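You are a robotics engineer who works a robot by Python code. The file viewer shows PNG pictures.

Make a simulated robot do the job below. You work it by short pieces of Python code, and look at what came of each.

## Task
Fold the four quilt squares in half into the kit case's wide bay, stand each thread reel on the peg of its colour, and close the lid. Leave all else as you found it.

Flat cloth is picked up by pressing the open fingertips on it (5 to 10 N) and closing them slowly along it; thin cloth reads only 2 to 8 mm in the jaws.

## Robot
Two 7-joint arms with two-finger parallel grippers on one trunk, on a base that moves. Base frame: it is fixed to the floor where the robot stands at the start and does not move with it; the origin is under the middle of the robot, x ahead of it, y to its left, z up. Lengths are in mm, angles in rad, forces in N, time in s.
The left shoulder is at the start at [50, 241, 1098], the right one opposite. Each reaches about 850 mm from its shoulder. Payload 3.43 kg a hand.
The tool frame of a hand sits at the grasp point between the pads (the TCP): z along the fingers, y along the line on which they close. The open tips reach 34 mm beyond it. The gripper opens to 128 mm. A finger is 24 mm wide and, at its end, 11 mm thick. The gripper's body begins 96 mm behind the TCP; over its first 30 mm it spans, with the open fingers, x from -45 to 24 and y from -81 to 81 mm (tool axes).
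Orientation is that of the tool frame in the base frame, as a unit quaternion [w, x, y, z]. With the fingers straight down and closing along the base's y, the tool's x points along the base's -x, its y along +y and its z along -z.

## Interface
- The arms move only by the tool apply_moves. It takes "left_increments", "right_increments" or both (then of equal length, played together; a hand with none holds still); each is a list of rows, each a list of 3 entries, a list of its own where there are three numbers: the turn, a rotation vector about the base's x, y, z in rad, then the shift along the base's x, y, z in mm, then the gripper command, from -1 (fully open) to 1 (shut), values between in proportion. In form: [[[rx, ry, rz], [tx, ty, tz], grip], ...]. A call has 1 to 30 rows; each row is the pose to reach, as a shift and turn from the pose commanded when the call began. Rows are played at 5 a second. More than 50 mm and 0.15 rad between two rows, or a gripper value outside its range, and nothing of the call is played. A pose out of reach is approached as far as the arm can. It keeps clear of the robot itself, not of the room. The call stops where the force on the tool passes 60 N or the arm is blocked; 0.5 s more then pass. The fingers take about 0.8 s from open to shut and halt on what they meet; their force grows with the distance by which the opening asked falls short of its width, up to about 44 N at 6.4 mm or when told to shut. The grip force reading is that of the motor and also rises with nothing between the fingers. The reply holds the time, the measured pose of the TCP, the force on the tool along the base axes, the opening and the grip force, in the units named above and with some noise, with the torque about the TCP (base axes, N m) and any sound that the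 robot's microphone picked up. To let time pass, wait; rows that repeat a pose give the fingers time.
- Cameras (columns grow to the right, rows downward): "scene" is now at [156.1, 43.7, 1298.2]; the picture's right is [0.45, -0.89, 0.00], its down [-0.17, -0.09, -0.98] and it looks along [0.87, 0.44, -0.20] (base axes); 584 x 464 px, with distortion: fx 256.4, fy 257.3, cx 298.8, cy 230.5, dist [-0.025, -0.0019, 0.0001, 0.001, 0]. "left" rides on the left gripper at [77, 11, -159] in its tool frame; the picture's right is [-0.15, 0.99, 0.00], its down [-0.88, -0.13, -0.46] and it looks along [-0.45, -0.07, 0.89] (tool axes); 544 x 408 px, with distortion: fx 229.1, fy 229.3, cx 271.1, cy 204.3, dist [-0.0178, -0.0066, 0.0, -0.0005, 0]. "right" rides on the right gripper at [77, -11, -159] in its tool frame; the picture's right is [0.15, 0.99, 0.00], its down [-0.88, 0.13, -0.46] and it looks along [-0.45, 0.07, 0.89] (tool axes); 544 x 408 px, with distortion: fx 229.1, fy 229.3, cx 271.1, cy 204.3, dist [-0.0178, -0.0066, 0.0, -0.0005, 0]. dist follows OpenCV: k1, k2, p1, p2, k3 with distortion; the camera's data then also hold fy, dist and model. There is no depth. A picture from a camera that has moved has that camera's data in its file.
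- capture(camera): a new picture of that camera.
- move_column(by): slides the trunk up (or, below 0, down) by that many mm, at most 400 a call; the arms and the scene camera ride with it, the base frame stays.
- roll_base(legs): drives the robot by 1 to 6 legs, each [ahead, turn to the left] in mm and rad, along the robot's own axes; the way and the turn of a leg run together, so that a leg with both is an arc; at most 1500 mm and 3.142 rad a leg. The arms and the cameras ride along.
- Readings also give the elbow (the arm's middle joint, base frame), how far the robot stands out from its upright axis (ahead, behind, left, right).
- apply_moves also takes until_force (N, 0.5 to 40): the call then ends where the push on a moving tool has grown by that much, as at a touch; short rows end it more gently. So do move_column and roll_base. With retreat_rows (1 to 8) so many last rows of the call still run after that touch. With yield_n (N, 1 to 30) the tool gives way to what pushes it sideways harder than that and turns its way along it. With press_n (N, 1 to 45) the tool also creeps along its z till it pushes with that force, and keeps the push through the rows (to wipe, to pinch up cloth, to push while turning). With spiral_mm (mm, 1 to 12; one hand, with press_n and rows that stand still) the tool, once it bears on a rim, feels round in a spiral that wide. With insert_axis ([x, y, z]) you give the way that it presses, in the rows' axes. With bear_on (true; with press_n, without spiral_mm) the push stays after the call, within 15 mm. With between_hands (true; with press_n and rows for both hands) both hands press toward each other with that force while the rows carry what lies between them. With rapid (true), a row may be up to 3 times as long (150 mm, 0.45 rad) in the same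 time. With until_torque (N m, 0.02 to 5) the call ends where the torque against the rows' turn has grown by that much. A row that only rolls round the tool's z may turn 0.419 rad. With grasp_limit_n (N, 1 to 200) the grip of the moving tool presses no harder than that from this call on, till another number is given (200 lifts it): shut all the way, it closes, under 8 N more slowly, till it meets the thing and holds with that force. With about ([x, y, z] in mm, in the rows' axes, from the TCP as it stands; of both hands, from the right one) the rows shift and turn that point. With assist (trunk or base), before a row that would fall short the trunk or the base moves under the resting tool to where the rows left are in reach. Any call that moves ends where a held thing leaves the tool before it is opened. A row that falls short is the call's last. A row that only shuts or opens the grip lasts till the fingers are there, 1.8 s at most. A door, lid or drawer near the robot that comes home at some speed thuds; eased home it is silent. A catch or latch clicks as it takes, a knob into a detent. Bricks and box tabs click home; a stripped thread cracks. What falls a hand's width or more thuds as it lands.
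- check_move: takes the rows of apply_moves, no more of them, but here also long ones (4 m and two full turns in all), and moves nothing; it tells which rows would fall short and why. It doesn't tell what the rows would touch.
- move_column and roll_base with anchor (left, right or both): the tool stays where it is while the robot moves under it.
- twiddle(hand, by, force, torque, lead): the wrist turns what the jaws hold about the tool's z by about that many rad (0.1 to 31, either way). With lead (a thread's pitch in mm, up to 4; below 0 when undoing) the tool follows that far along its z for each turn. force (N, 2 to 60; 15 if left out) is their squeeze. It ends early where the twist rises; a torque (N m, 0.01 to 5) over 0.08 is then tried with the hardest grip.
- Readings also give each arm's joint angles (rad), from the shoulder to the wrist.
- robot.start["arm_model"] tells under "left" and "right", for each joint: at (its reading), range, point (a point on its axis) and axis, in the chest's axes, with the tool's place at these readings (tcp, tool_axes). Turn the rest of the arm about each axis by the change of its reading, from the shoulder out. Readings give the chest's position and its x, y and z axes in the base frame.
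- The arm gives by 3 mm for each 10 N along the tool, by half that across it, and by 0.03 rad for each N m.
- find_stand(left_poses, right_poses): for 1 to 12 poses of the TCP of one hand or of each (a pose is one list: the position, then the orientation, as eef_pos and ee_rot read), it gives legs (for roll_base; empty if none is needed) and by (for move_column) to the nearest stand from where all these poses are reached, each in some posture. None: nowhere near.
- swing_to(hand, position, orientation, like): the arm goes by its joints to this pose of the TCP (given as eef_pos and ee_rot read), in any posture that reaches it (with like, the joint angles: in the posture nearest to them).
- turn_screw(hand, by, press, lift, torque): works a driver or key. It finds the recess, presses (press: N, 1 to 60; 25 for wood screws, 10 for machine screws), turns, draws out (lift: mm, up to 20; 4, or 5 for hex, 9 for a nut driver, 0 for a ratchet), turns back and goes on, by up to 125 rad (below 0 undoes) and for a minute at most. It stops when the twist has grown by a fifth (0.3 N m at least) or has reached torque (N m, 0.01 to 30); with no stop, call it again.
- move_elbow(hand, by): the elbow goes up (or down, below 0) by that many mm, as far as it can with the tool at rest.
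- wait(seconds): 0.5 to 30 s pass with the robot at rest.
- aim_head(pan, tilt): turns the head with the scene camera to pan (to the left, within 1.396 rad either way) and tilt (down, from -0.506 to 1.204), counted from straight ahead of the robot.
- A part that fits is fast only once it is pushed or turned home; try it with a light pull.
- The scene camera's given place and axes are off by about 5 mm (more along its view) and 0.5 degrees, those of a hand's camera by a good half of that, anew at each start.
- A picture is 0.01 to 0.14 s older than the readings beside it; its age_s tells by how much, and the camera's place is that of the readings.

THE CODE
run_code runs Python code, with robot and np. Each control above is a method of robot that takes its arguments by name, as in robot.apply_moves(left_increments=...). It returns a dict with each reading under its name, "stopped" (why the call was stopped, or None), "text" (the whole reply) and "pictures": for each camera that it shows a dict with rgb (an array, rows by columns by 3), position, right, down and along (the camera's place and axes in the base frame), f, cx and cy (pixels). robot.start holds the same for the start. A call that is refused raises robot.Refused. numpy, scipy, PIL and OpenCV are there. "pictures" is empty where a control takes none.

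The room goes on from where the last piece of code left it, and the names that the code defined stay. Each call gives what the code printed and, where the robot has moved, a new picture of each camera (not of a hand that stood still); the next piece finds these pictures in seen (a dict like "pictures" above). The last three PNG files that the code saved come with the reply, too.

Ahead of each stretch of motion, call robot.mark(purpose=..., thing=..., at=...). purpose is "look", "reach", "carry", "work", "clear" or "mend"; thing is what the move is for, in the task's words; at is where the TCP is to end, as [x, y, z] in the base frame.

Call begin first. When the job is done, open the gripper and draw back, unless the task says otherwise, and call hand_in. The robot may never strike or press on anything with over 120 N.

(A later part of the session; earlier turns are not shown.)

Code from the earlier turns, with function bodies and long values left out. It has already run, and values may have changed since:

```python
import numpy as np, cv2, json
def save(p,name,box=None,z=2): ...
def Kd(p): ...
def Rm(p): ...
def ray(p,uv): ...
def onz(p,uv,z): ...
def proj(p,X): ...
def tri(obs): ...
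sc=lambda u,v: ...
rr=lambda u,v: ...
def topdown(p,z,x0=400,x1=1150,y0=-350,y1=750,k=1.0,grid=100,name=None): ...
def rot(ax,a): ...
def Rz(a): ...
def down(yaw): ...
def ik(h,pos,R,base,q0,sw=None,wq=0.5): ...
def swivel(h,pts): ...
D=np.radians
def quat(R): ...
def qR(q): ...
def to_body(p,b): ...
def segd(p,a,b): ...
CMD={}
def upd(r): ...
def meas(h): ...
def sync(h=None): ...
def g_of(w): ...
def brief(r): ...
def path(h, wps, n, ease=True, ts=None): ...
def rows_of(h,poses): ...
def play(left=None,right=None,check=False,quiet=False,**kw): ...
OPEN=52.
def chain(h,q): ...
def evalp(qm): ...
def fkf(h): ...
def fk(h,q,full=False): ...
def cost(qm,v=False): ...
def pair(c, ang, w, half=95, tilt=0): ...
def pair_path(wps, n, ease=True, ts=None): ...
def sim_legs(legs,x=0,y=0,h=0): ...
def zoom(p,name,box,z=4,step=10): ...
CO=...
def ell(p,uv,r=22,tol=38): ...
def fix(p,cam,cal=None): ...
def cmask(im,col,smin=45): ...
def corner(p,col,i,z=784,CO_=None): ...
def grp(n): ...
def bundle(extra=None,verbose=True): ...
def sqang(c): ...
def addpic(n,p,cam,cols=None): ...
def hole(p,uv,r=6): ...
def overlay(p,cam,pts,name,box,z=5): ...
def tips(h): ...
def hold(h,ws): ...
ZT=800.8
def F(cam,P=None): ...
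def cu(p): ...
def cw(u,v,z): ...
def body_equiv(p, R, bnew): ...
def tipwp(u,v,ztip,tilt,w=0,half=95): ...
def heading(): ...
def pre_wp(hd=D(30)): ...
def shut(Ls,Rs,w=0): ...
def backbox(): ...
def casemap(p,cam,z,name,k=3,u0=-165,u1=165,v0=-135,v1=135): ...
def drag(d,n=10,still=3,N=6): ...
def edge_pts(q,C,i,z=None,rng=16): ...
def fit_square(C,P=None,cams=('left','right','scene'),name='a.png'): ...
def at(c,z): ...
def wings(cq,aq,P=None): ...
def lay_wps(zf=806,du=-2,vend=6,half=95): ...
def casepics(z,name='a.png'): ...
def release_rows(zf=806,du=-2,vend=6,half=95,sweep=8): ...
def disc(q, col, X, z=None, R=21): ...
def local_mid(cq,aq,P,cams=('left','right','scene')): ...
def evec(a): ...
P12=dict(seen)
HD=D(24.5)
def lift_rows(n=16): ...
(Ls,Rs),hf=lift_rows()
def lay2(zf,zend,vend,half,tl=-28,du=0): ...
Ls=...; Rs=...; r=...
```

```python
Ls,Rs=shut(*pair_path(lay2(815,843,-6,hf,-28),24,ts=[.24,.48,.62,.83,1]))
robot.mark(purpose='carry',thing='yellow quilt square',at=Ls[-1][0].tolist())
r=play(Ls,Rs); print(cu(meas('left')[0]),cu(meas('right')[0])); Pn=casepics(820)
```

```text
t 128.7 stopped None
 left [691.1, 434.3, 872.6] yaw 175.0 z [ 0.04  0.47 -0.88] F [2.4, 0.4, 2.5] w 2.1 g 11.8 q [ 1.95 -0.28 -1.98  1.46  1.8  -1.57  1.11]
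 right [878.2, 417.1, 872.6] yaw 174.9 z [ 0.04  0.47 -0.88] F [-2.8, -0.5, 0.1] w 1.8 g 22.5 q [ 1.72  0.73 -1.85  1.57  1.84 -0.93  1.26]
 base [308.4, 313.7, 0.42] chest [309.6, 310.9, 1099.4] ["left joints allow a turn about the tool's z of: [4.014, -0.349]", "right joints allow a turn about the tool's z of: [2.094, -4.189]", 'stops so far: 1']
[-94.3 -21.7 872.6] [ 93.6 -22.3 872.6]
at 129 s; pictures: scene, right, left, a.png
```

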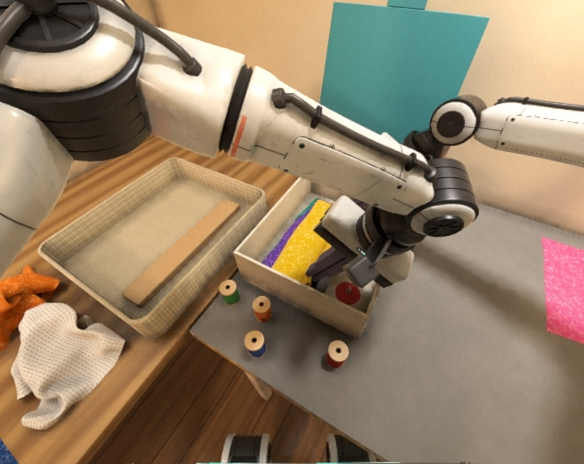

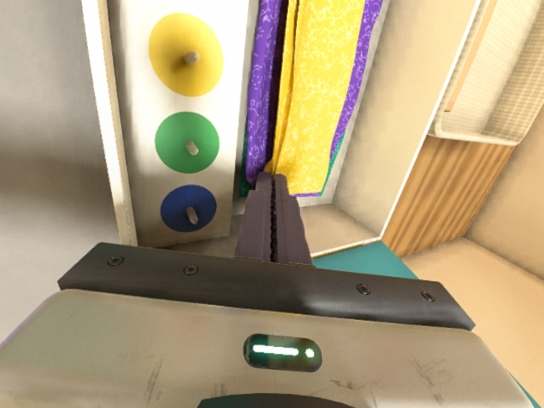

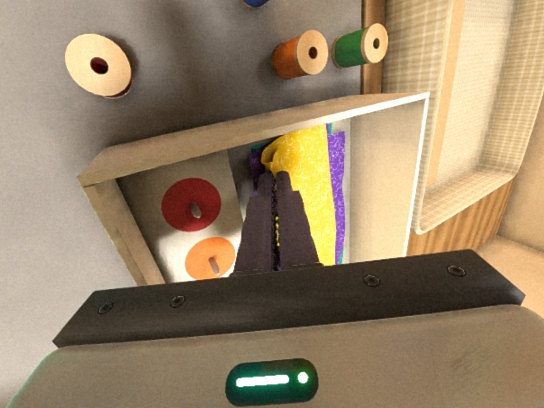

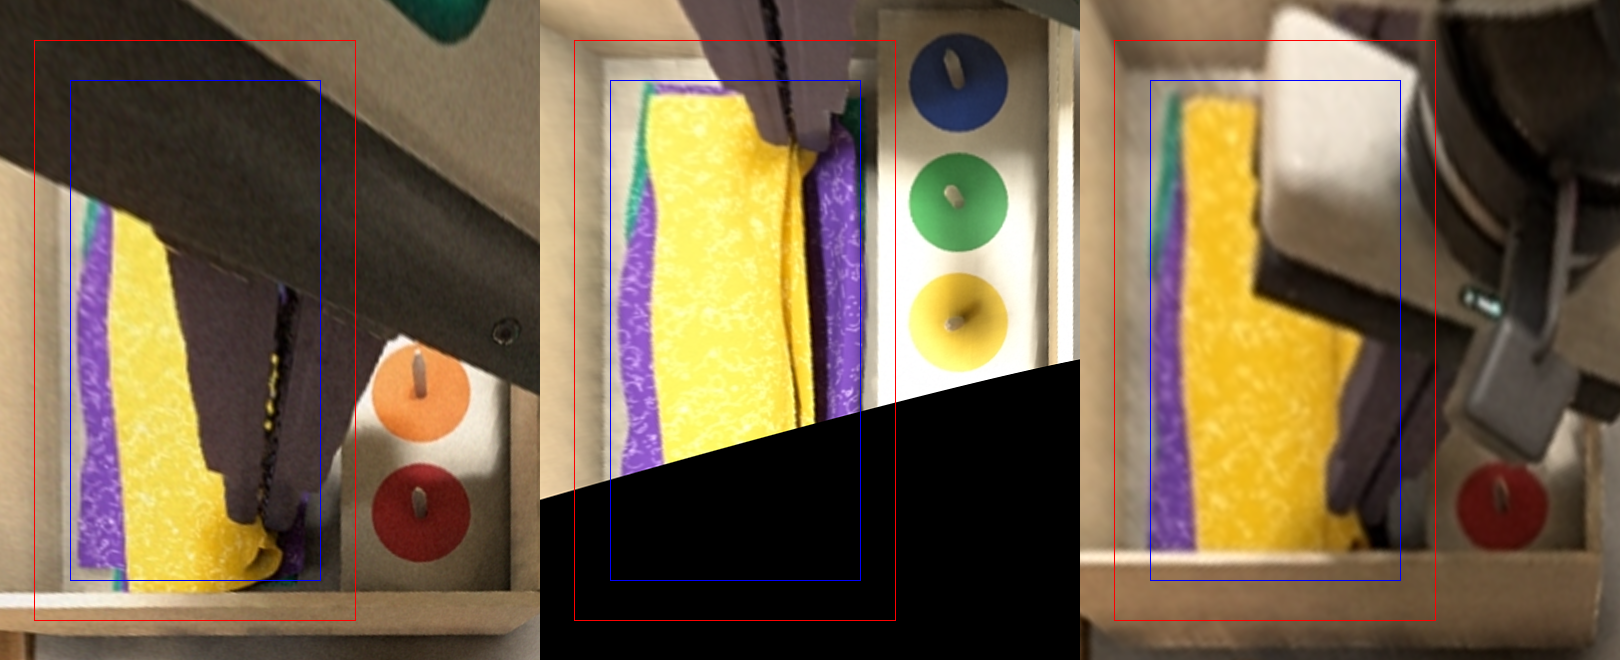

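```python
def release2(zend,vend,half,tl=-28,du=0,w=26):
    a1=[pair(*tipwp(du,vend,zend,D(tl),w,half)),pair(*tipwp(du,vend,zend,D(tl),w,half))]
    keep={h:list(CMD[h]) for h in CMD}
    CMD['left']=list(a1[-1][0]); CMD['right']=list(a1[-1][1])
    Ls,Rs=pair_path([tipwp(du,vend-13,zend+27,D(tl+3),w,half),tipwp(du-12,-5,945,D(-8),OPEN),tipwp(-45,15,975,0,OPEN)],11,ts=[.25,.72,1])
    CMD.update(keep)
    return [x[0] for x in a1]+Ls,[x[1] for x in a1]+Rs
Ls,Rs=release2(843,-6,hf); r=play(Ls,Rs,check=True)
if 'every row' in r['text']:
    robot.mark(purpose='clear',thing='yellow quilt square',at=Ls[-1][0].tolist())
    r=play(Ls,Rs); Pn=casepics(822); zs=zoom(Pn['scene'],'b.png',(230,160,430,340),6); zr=zoom(Pn['right'],'c.png',(215,0,375,205),5)
```

```text
every row is in reach
t 132.3 stopped None
 left [649.0, 475.0, 1008.8] yaw 175.0 z [-0. -0. -1.] F [1.1, 1.6, 1.0] w 51.2 g 0.1 q [ 2.04  0.28 -1.63  1.74  2.03 -1.57  0.94]
 right [838.3, 458.5, 1009.0] yaw 174.8 z [-0. -0. -1.] F [-0.7, 0.4, -0.2] w 51.5 g 0.1 q [ 2.    0.22 -1.83  1.11  2.02 -1.62  1.35]
 base [308.4, 313.7, 0.42] chest [309.6, 310.7, 1099.3] ["left joints allow a turn about the tool's z of: [4.014, -2.618]", "right joints allow a turn about the tool's z of: [1.745, -4.363]", 'stops so far: 1']
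at 132 s; pictures: scene, right, left, a.png, b.png, c.png
```

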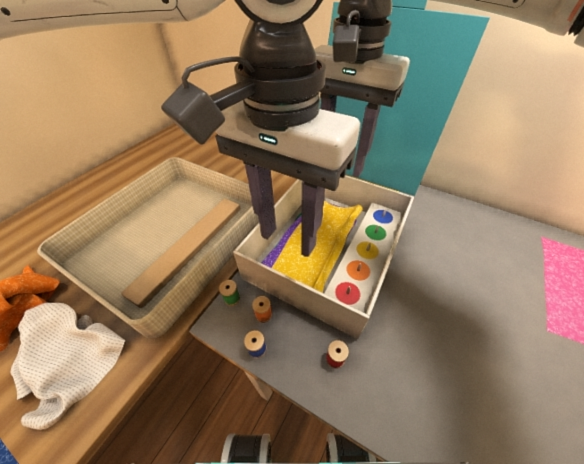

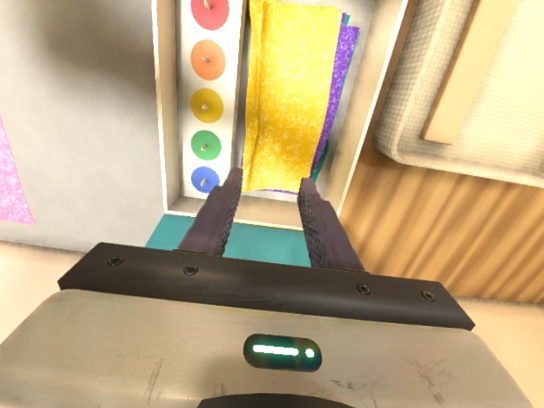

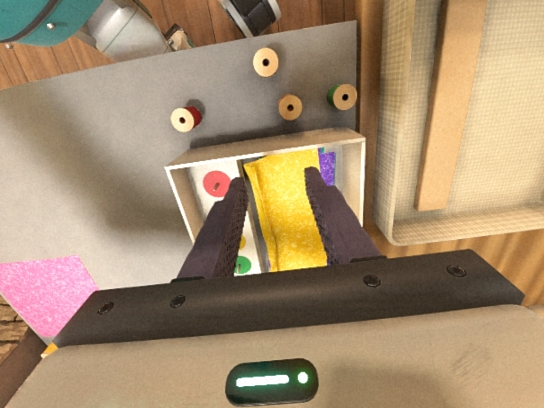

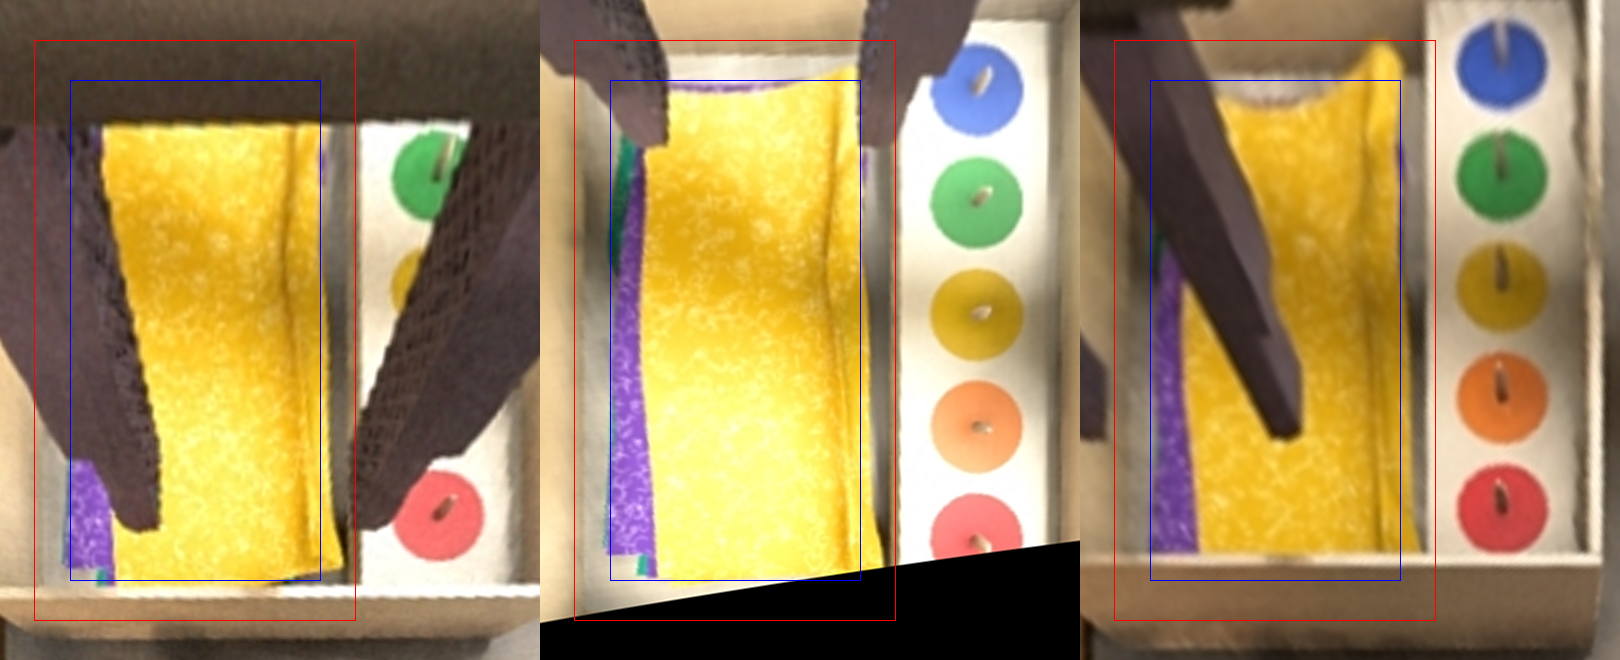

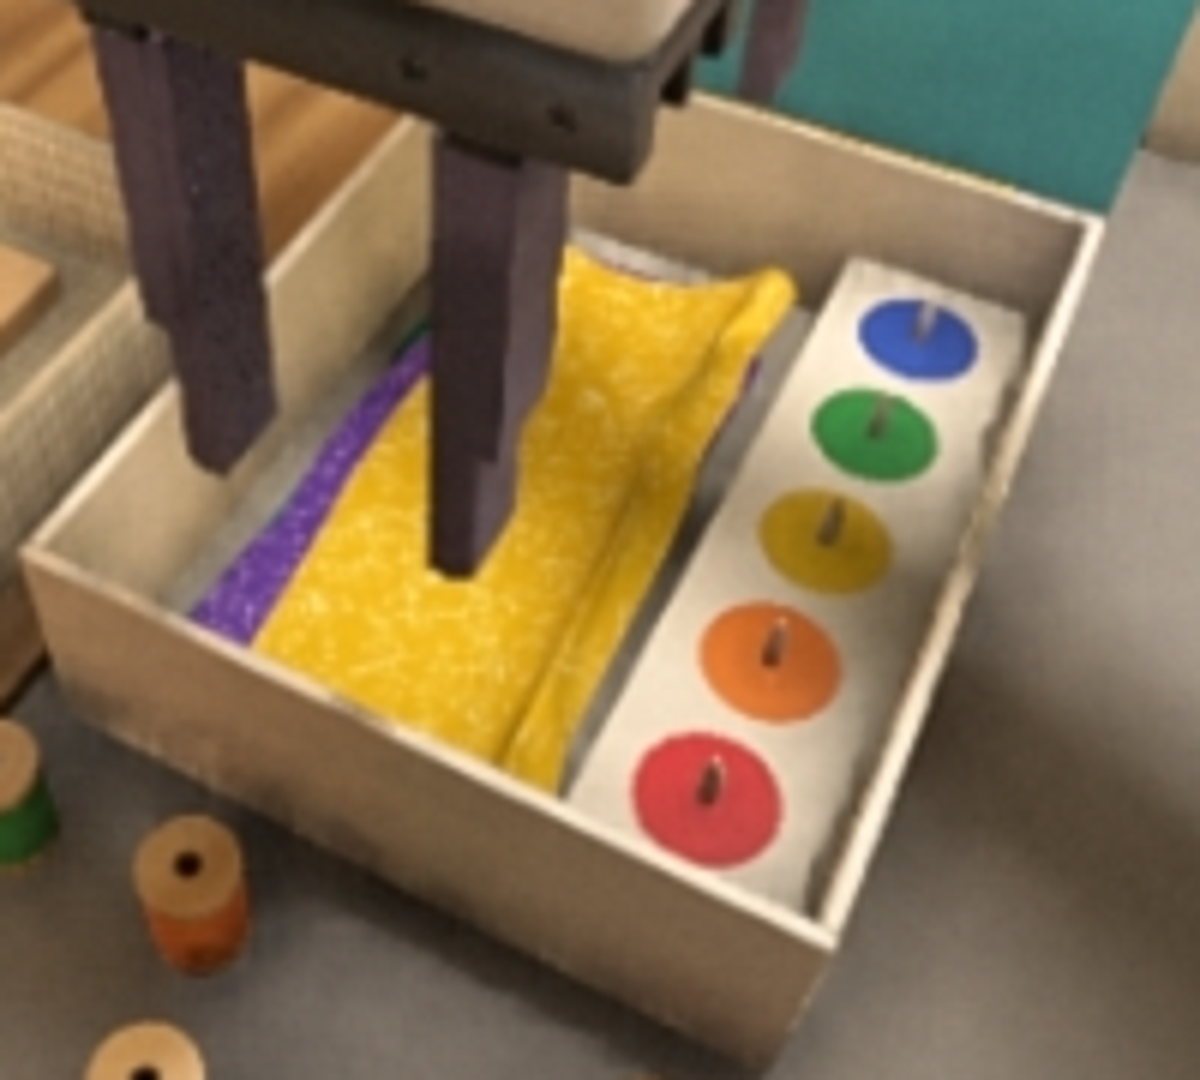

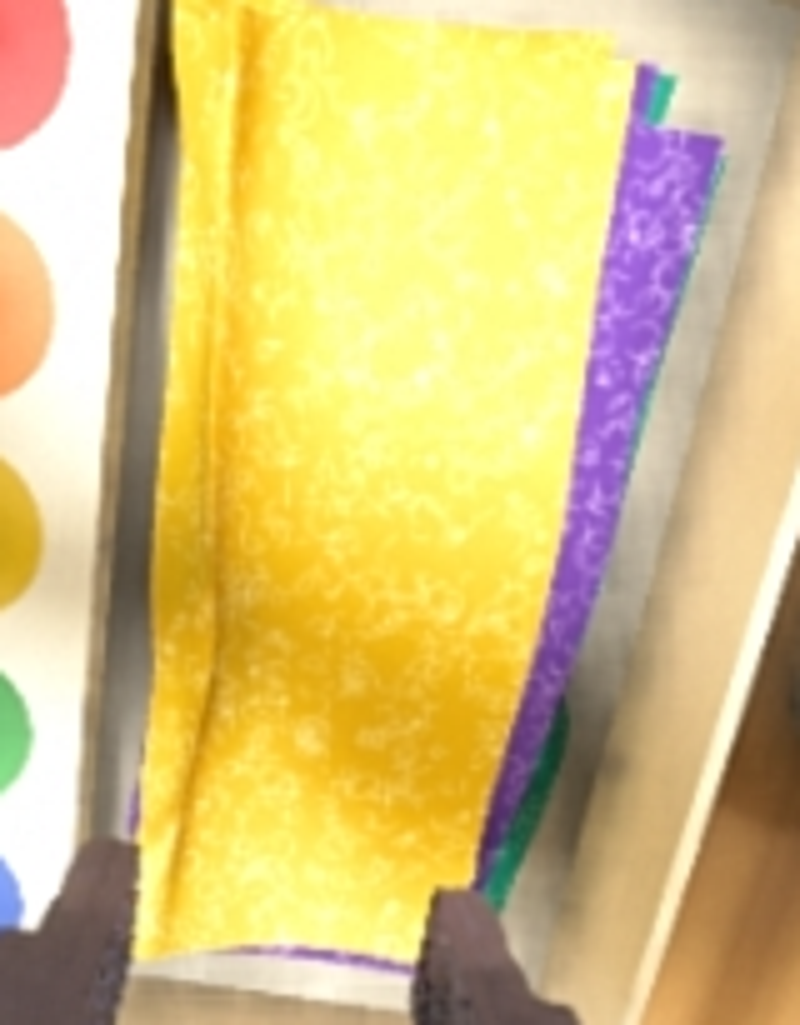

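```python
P13=dict(seen)
robot.mark(purpose='reach',thing='pink quilt square',at=[830,8,844])
r=upd(robot.roll_base(legs=[[0,float(D(-25)-heading())]])); brief(r); sync()
Pn={c:robot.capture(camera=c)['pictures'][c] for c in('left','right','scene')}
cq,aq=fit_square(np.array(CO['pink']),Pn); cq,aq=local_mid(cq,aq,Pn); print(cq,np.degrees(aq))
tl=D(-17); Rt=rot([np.cos(aq),np.sin(aq),0],tl)@down(aq)
tipc=at(cq-68*evec(aq),801+37*np.sin(-tl)+4); c2=tipc-34*Rt[:,2]
m=(CMD['left'][0]+CMD['right'][0])/2
Ls,Rs=pair_path([(at(m*.25+c2*.75,915),aq+D(6),OPEN,95,tl*.8),(c2,aq,OPEN,95,tl)],13); r=play(Ls,Rs,check=True)
```

```text
t 134.8 stopped None
 left [661.6, 175.6, 1009.0] yaw 128.2 z [-0.  0. -1.] F [1.3, -0.3, 1.2] w 51.2 g 0.1 q [ 2.04  0.28 -1.63  1.74  2.03 -1.57  0.94]
 right [778.6, 26.9, 1009.3] yaw 128.0 z [-0.  0. -1.] F [0.3, 0.2, 0.5] w 51.5 g 0.0 q [ 2.    0.22 -1.83  1.11  2.02 -1.62  1.35]
 base [314.9, 312.9, -0.398] chest [309.6, 311.0, 1099.3] ['stops so far: 1']
centre [ 885.74 -107.29] ang 83.31 half [124.78 124.47] [120, 47, 8, 63] med res 0.71
side 1 [-125.   nan]
side -1 [-125.   124.3]
[nan nan nan] nan
numpy/linalg/_linalg.py:2431: RuntimeWarning: invalid value encountered in det
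  r = _umath_linalg.det(a, signature=signature)
Traceback (most recent call last):
  File "code47", line 10, in <module>
    Ls,Rs=pair_path([(at(m*.25+c2*.75,915),aq+D(6),OPEN,95,tl*.8),(c2,aq,OPEN,95,tl)],13); r=play(Ls,Rs,check=True)
          ~~~~~~~~~^^^^^^^^^^^^^^^^^^^^^^^^^^^^^^^^^^^^^^^^^^^^^^^^^^^^^^^^^^^^^^^^^^^^^^
  File "code11", line 11, in pair_path
    t0=float(Ro.from_matrix(Rr_@down(a0).T).as_rotvec()@dd)
             ~~~~~~~~~~~~~~^^^^^^^^^^^^^^^^
numpy.linalg.LinAlgError: SVD did not converge
at 135 s; pictures: scene, right, left, a.png
```

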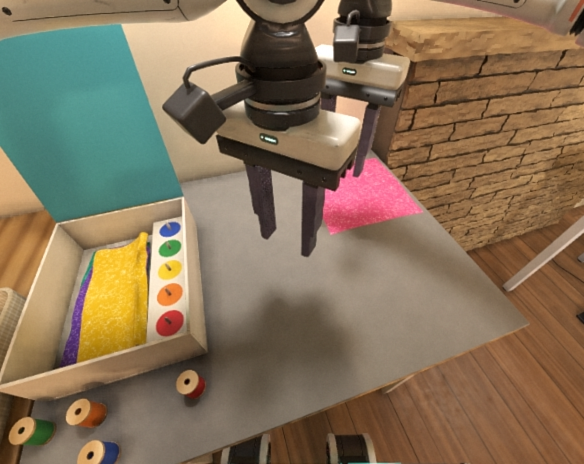

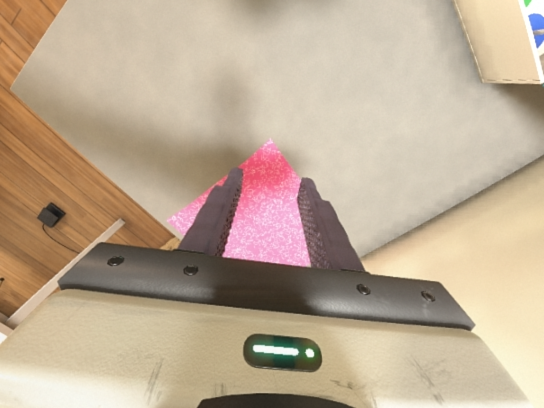

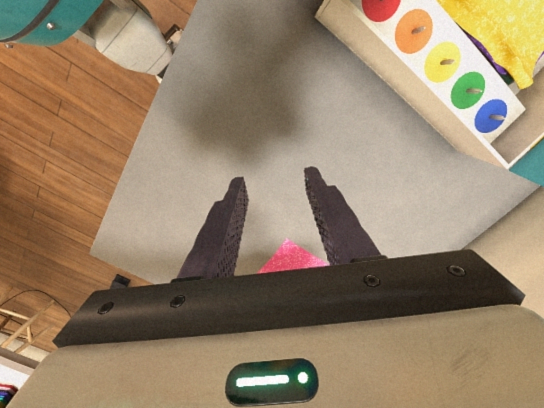

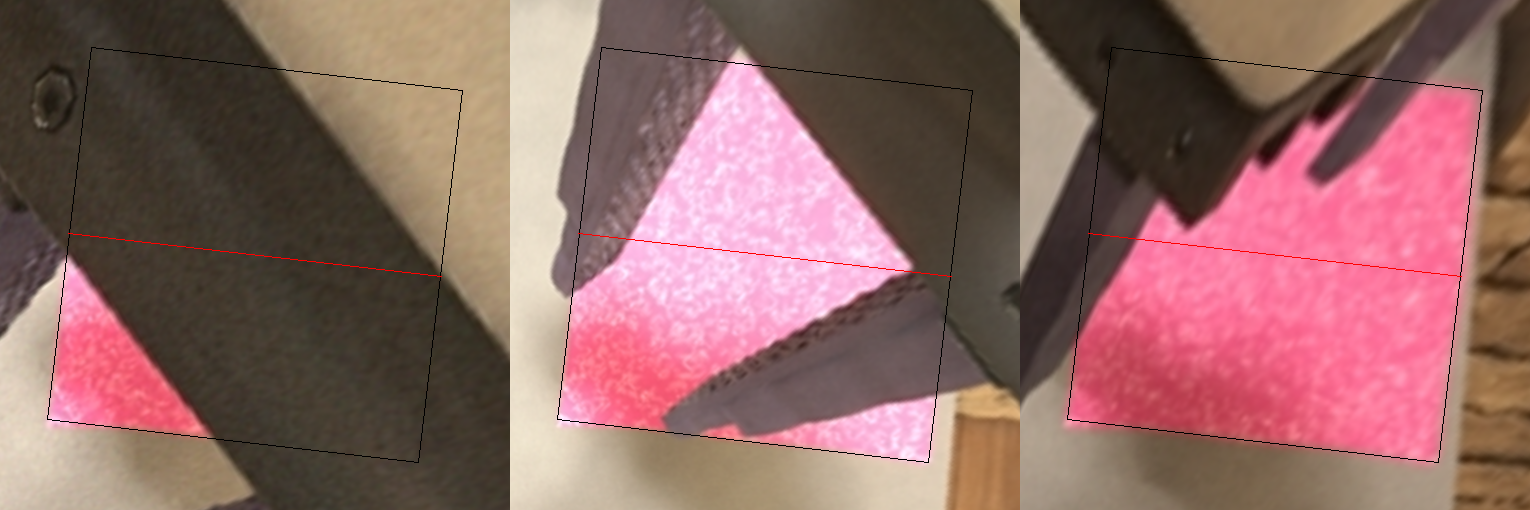

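```python
cq=np.array([884.8,-107.2,ZT]); aq=D(83.8)
tl=D(-17); Rt=rot([np.cos(aq),np.sin(aq),0],tl)@down(aq)
tipc=at(cq-68*evec(aq),801+37*np.sin(-tl)+3); c2=tipc-34*Rt[:,2]
m=(CMD['left'][0]+CMD['right'][0])/2
Ls,Rs=pair_path([(at(m*.25+c2*.75,915),aq+D(6),OPEN,95,tl*.8),(c2,aq,OPEN,95,tl)],13); r=play(Ls,Rs,check=True)
if 'every row' in r['text']:
    robot.mark(purpose='reach',thing='pink quilt square',at=Ls[-1][0].tolist())
    r=play(Ls,Rs)
    dv=-190*evec(aq)
    robot.mark(purpose='work',thing='pink quilt square',at=(CMD['left'][0]+dv).tolist())
    r=drag(dv,14,4,6)
```

```text
left hand would fall short: row 13 (row 13: the arm would meet the robot's body; short by 11.0 mm and 0.017 rad; no clear posture reaches the last pose from here; it does with the base 100.0 mm ahead and 0.0 to the left; it does with the tool turned by [-0.052, -0.524, 0.0] rad about the base axes; with assist the robot looks for a place from which the rows are in reach)
at 135 s; pictures: scene
```

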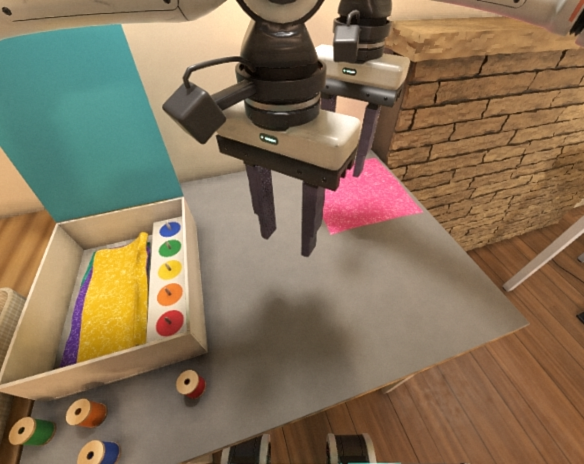

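```python
def try_pink(tld,sh,dv,verbose=False):
    tl=D(tld); d=np.array([np.cos(aq),np.sin(aq),0]); Rt=rot(d,tl)@down(aq)
    tipc=at(cq-(105-37*np.cos(tl))*evec(aq)+sh*d,801+37*np.sin(-tl)+3); c2=tipc-34*Rt[:,2]
    Ls,Rs=pair_path([(at(m*.25+c2*.75,915),aq+D(6),OPEN,95,tl*.8),(c2,aq,OPEN,95,tl)],13)
    L2_=[(Ls[-1][0]+dv*k,Ls[-1][1],OPEN) for k in(.25,.5,.75,1)]; R2_=[(Rs[-1][0]+dv*k,Rs[-1][1],OPEN) for k in(.25,.5,.75,1)]
    a_,b_=pair(at(cq+dv,836),aq,OPEN)
    r=robot.check_move(left_increments=rows_of('left',Ls+L2_+[a_]),right_increments=rows_of('right',Rs+R2_+[b_])); print(tld,sh,dv,r['text'][:140]); return Ls,Rs
for tld in(-17,-24,-30):
    for sh in(0,12):
        try_pink(tld,sh,-190*evec(aq)+np.array([0,40,0]))
```

```text
-17 0 [-188.89   60.52    0.  ] left hand would fall short: row 13 (row 13: the arm would meet the robot's body; short by 10.0 mm and 0.017 rad; another posture of the arm 
-17 12 [-188.89   60.52    0.  ] every row is in reach
-24 0 [-188.89   60.52    0.  ] every row is in reach
-24 12 [-188.89   60.52    0.  ] every row is in reach
-30 0 [-188.89   60.52    0.  ] every row is in reach
-30 12 [-188.89   60.52    0.  ] every row is in reach
at 135 s; pictures: scene
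```

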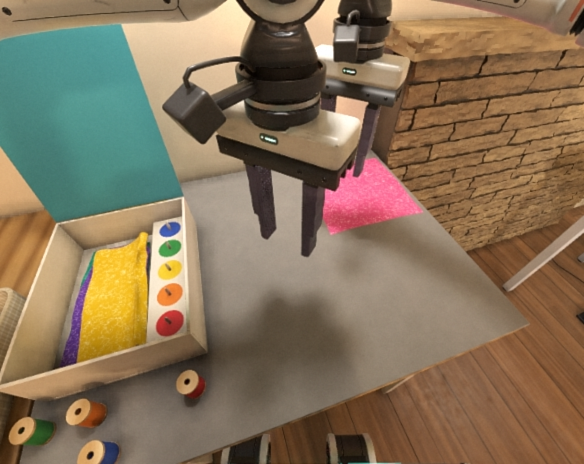

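```python
dv=np.array([-192,52,0.])
Ls,Rs=try_pink(-23,5,dv); r=play(Ls,Rs,check=True)
if 'every row' in r['text']:
    robot.mark(purpose='reach',thing='pink quilt square',at=Ls[-1][0].tolist())
    r=play(Ls,Rs)
    robot.mark(purpose='work',thing='pink quilt square',at=(CMD['left'][0]+dv).tolist())
    r=drag(dv,14,4,6)
```

```text
-23 5 [-192.   52.    0.] every row is in reach
every row is in reach
t 137.9 stopped None
 left [811.6, 0.7, 849.9] yaw 83.9 z [ 0.39 -0.04 -0.92] F [1.0, 1.4, 2.0] w 51.2 g 0.2 q [ 1.67 -0.28 -1.9   0.86  1.46 -1.31 -0.09]
 right [791.0, -187.6, 849.3] yaw 83.7 z [ 0.39 -0.05 -0.92] F [0.0, 0.9, 0.6] w 51.5 g 0.0 q [ 1.78  0.72 -2.03  1.34  1.67 -0.92  1.89]
 base [314.9, 312.8, -0.398] chest [309.4, 310.9, 1099.7] ["left joints allow a turn about the tool's z of: [2.793, -3.142]", "right joints allow a turn about the tool's z of: [1.047, -4.887]", 'stops so far: 1']
t 142.0 stopped None
 left [632.4, 51.1, 847.6] yaw 83.9 z [ 0.4  -0.06 -0.91] F [11.2, -4.0, 26.9] w 49.9 g 0.0 q [ 1.74 -0.25 -1.83  1.56  1.37 -1.48  0.56]
 right [616.8, -137.1, 846.8] yaw 83.9 z [ 0.42 -0.05 -0.91] F [10.0, -3.1, 26.0] w 49.1 g 0.1 q [ 1.89  1.26 -2.08  2.15  1.26 -1.    2.25]
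 base [314.9, 312.8, -0.398] chest [308.9, 312.8, 1099.7] ["left joints allow a turn about the tool's z of: [3.491, -2.618]", "right joints allow a turn about the tool's z of: [0.698, -5.236]", 'stops so far: 1']
at 142 s; pictures: scene, right, left
```

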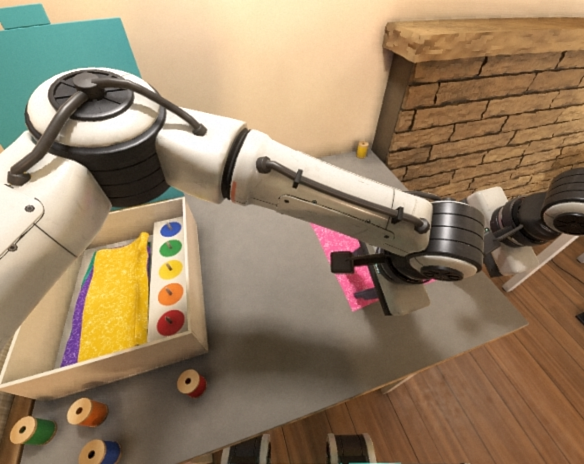

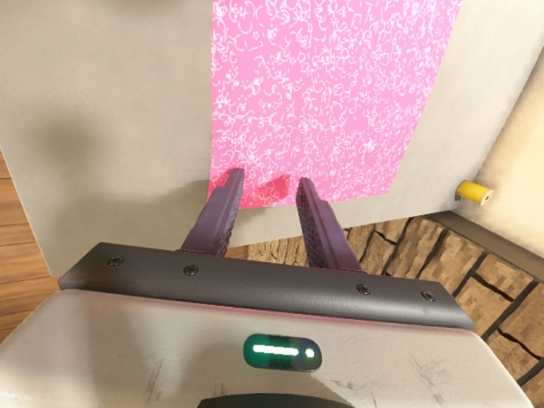

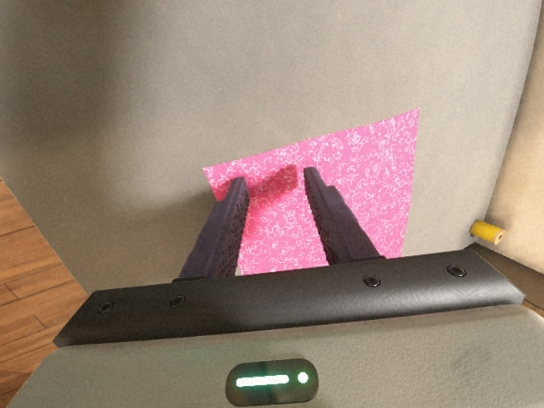

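```python
P14=dict(seen)
d=np.array([np.cos(aq),np.sin(aq),0]); e_=evec(aq); c0=cq+np.array([-178,50,0])
cq,aq=fit_square(np.array([c0+sa*125*e_+sb*125*d for sa,sb in((-1,1),(-1,-1),(1,-1),(1,1))]),P14)
m=(CMD['left'][0]+CMD['right'][0])/2
Ls,Rs=pair_path([(at(m*.95+cq*.05,875),aq,OPEN,95,D(-20)),(at(cq,868),aq-D(1),OPEN,95,0)],9,ts=[.3,1]); r=play(Ls,Rs,check=True)
if 'every row' in r['text']:
    robot.mark(purpose='reach',thing='pink quilt square',at=at(Ls[-1][0],836).tolist())
    r=play(Ls,Rs); print(Ls[-1][0],Rs[-1][0]); sync()
    Pn={c:robot.capture(camera=c)['pictures'][c] for c in('left','right','scene')}
    d=np.array([np.cos(aq),np.sin(aq),0]); e_=evec(aq)
    cq,aq=fit_square(np.array([cq+sa*125*e_+sb*125*d for sa,sb in((-1,1),(-1,-1),(1,-1),(1,1))]),Pn,name='b.png'); print(local_mid(cq,aq,Pn))
```

```text
centre [711.46 -54.02] ang 85.11 half [124.9  124.62] [42, 42, 99, 97] med res 0.98
every row is in reach
t 144.4 stopped None
 left [714.2, 42.0, 856.1] yaw 83.8 z [-0.01  0.02 -1.  ] F [2.3, 0.5, 0.6] w 52.3 g 0.1 q [ 1.62 -0.13 -1.67  1.07  1.68 -1.51 -0.08]
 right [691.9, -147.8, 851.3] yaw 84.0 z [-0.04  0.01 -1.  ] F [-1.2, 0.9, 0.3] w 51.5 g 0.0 q [ 1.82  0.71 -2.01  1.41  1.82 -1.37  1.9 ]
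 base [314.8, 312.8, -0.398] chest [309.2, 310.8, 1099.7] ["left joints allow a turn about the tool's z of: [2.793, -3.142]", "right joints allow a turn about the tool's z of: [1.047, -4.887]", 'stops so far: 1']
[721.21  40.48 868.  ] [ 701.71 -148.51  868.  ]
centre [701.16 -53.83] ang 84.48 half [124.97 124.69] [115, 91, 95, 115] med res 0.77
side 1 [-125.6  122.7]
side -1 [-125.8  123. ]
(array([699.72, -53.69, 800.8 ]), np.float64(1.4745822872034628))
at 144 s; pictures: scene, right, left, a.png, b.png
```

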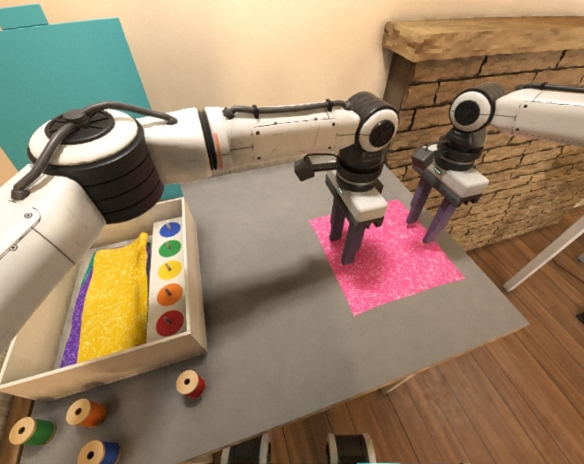

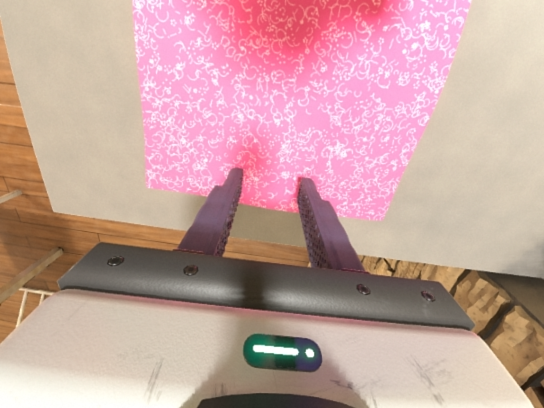

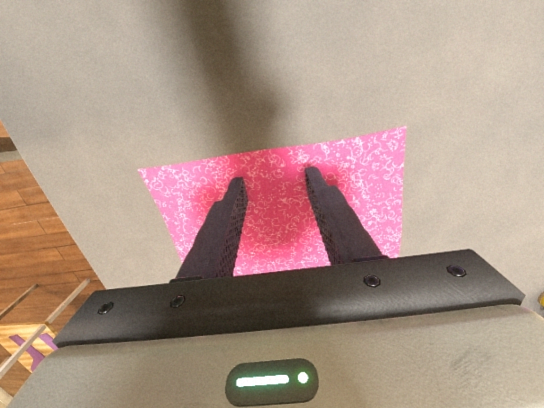

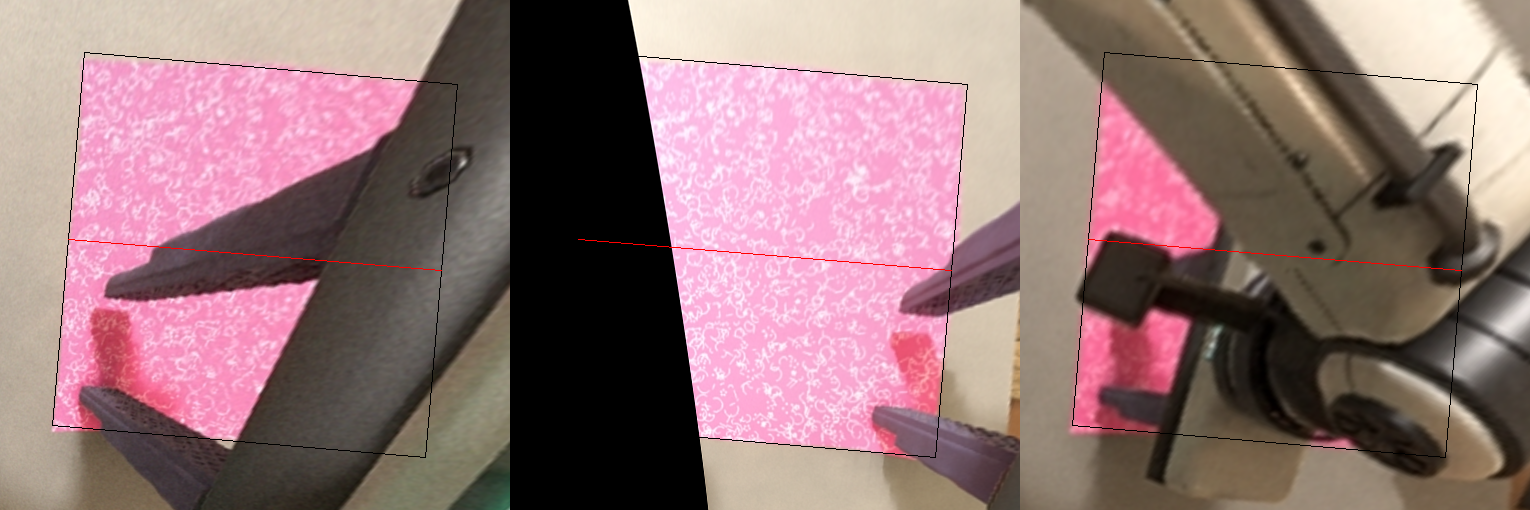

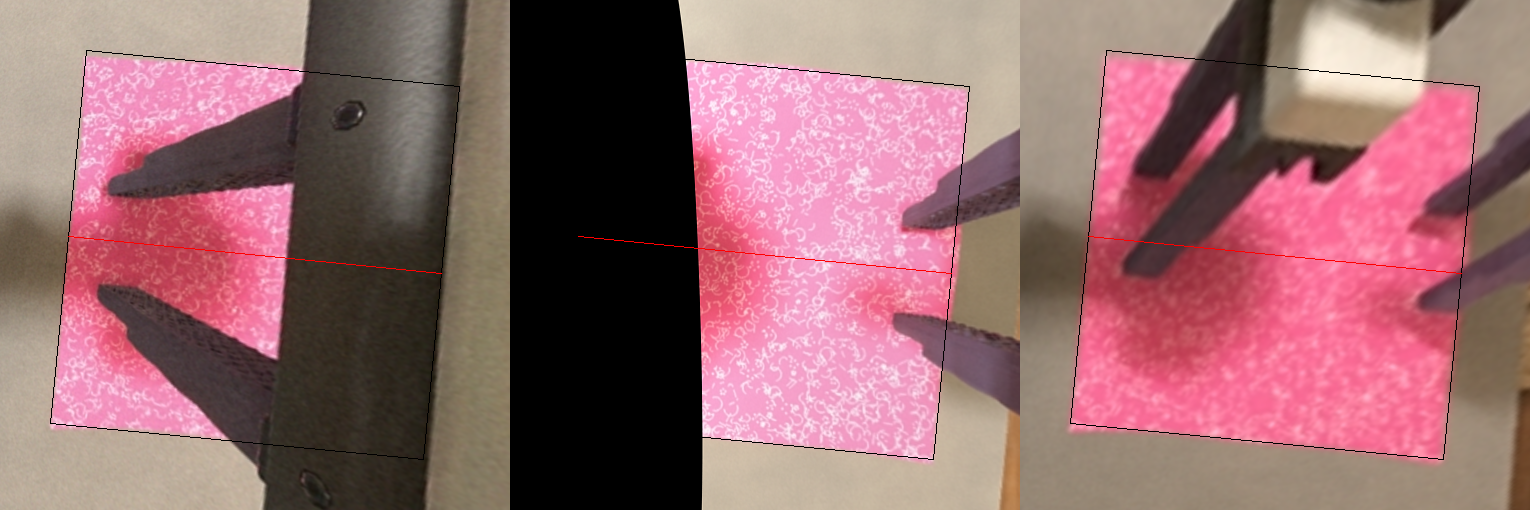

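```python
cq=np.array([699.7,-53.7,ZT]); aq=D(84.5); cp_=cq+2.5*evec(aq); ap_=aq-D(1.2)
a_,b_=pair(at(cp_,838.5),ap_,OPEN)
Ls=path('left',[a_],4); Rs=path('right',[b_],4)
robot.mark(purpose='reach',thing='pink quilt square',at=Ls[-1][0].tolist())
r=play(Ls,Rs); print(a_[0],b_[0])
robot.mark(purpose='work',thing='pink quilt square',at=(Ls[-1][0]-[0,0,3]).tolist())
WS=[52]*5+[46,40,34,28,22,16,10,0,0]
r=play(hold('left',WS),hold('right',WS),press_n=7)
wings(cp_,ap_)
```

```text
t 145.7 stopped None
 left [713.9, 40.1, 838.0] yaw 83.2 z [-0. -0. -1.] F [1.9, 1.3, 0.8] w 52.3 g 0.1 q [ 1.59 -0.13 -1.69  1.09  1.64 -1.47 -0.07]
 right [691.7, -148.6, 838.8] yaw 82.9 z [-0.  0. -1.] F [-0.9, -0.7, 0.3] w 51.5 g 0.1 q [ 1.8   0.73 -2.01  1.45  1.79 -1.31  1.94]
 base [314.9, 312.8, -0.398] chest [309.5, 310.8, 1099.7] ["left joints allow a turn about the tool's z of: [2.793, -3.142]", "right joints allow a turn about the tool's z of: [1.047, -4.887]", 'stops so far: 1']
[713.27  40.41 838.5 ] [ 691.1  -148.29  838.5 ]
t 154.2 stopped None
 left [715.0, 40.0, 835.6] yaw 83.0 z [ 0.   -0.01 -1.  ] F [4.0, -0.1, 7.8] w 1.8 g 24.7 q [ 1.58 -0.13 -1.68  1.09  1.63 -1.47 -0.08]
 right [691.8, -147.8, 835.0] yaw 83.2 z [ 0.  0. -1.] F [-1.1, 0.4, 6.7] w 2.1 g 18.1 q [ 1.79  0.73 -2.01  1.45  1.77 -1.3   1.94]
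 base [314.9, 312.8, -0.398] chest [308.8, 311.5, 1099.8] ["left joints allow a turn about the tool's z of: [2.793, -3.142]", "right joints allow a turn about the tool's z of: [1.047, -4.887]", 'stops so far: 1']
left [(np.float64(-110.9), 12), (np.float64(97.9), 12)]
right [(np.float64(-102.3), 11), (np.float64(100.1), 12)]
at 154 s; pictures: scene, right, left
```

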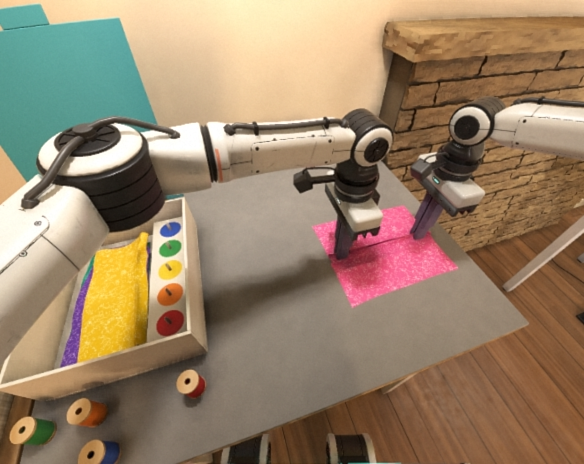

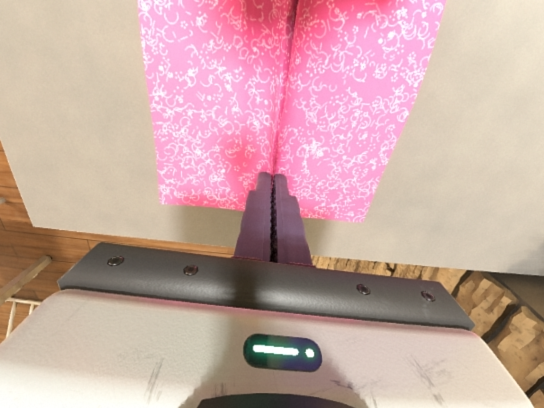

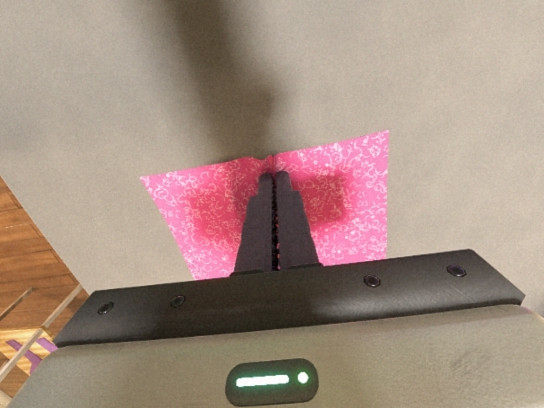

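```python
X,e_=tri([(F('scene',P13),(230+785/6,160+272/6)),(F('right',P13),(215+140/5,955/5))]); print('hump',cu(X),e_)
(Ls,Rs),hf=lift_rows(); r=play(Ls,Rs,check=True)
if 'every row' in r['text']:
    robot.mark(purpose='carry',thing='pink quilt square',at=cw(-95,-8,880).tolist())
    r=play(Ls,Rs)
    if 1.2<r['left_width']<8 and 1.2<r['right_width']<8 and not r['stopped']:
        r=upd(robot.roll_base(legs=[[0,float(D(23.5)-heading())]])); brief(r); sync()
    Pn={c:robot.capture(camera=c)['pictures'][c] for c in('left','right','scene')}
    zs=zoom(Pn['scene'],'a.png',(230,110,420,320),5); zr=zoom(Pn['right'],'b.png',(220,0,360,230),4); zl=zoom(Pn['left'],'c.png',(230,110,330,240),7)
```

```text
hump [125.  -20.5 837.1] [[-0.8, 0.1], [-1.1, 0.4]]
every row is in reach
t 157.9 stopped None
 left [660.8, 184.8, 1058.4] yaw 127.8 z [-0.01 -0.   -1.  ] F [1.1, -3.1, 0.5] w 1.8 g 25.2 q [ 2.    0.29 -1.44  1.68  2.02 -1.76  0.95]
 right [775.4, 35.0, 1057.5] yaw 127.3 z [-0.01  0.   -1.  ] F [-1.0, 0.9, 0.6] w 2.1 g 17.2 q [ 2.03  0.18 -1.74  1.02  2.   -1.75  1.36]
 base [314.9, 312.8, -0.398] chest [309.6, 310.6, 1100.2] ["left joints allow a turn about the tool's z of: [4.014, -2.618]", "right joints allow a turn about the tool's z of: [1.745, -4.363]", 'stops so far: 1']
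t 160.6 stopped None
 left [638.2, 487.3, 1058.2] yaw 175.6 z [-0.01 -0.01 -1.  ] F [2.5, -1.0, 0.9] w 1.8 g 25.2 q [ 2.    0.29 -1.44  1.68  2.02 -1.76  0.95]
 right [826.2, 471.8, 1057.5] yaw 175.6 z [-0.01 -0.   -1.  ] F [-1.4, -0.1, -0.2] w 2.1 g 18.2 q [ 2.03  0.18 -1.73  1.02  2.   -1.75  1.35]
 base [311.0, 311.7, 0.439] chest [309.6, 310.7, 1100.2] ['stops so far: 1']
at 161 s; pictures: scene, right, left, a.png, b.png, c.png
```

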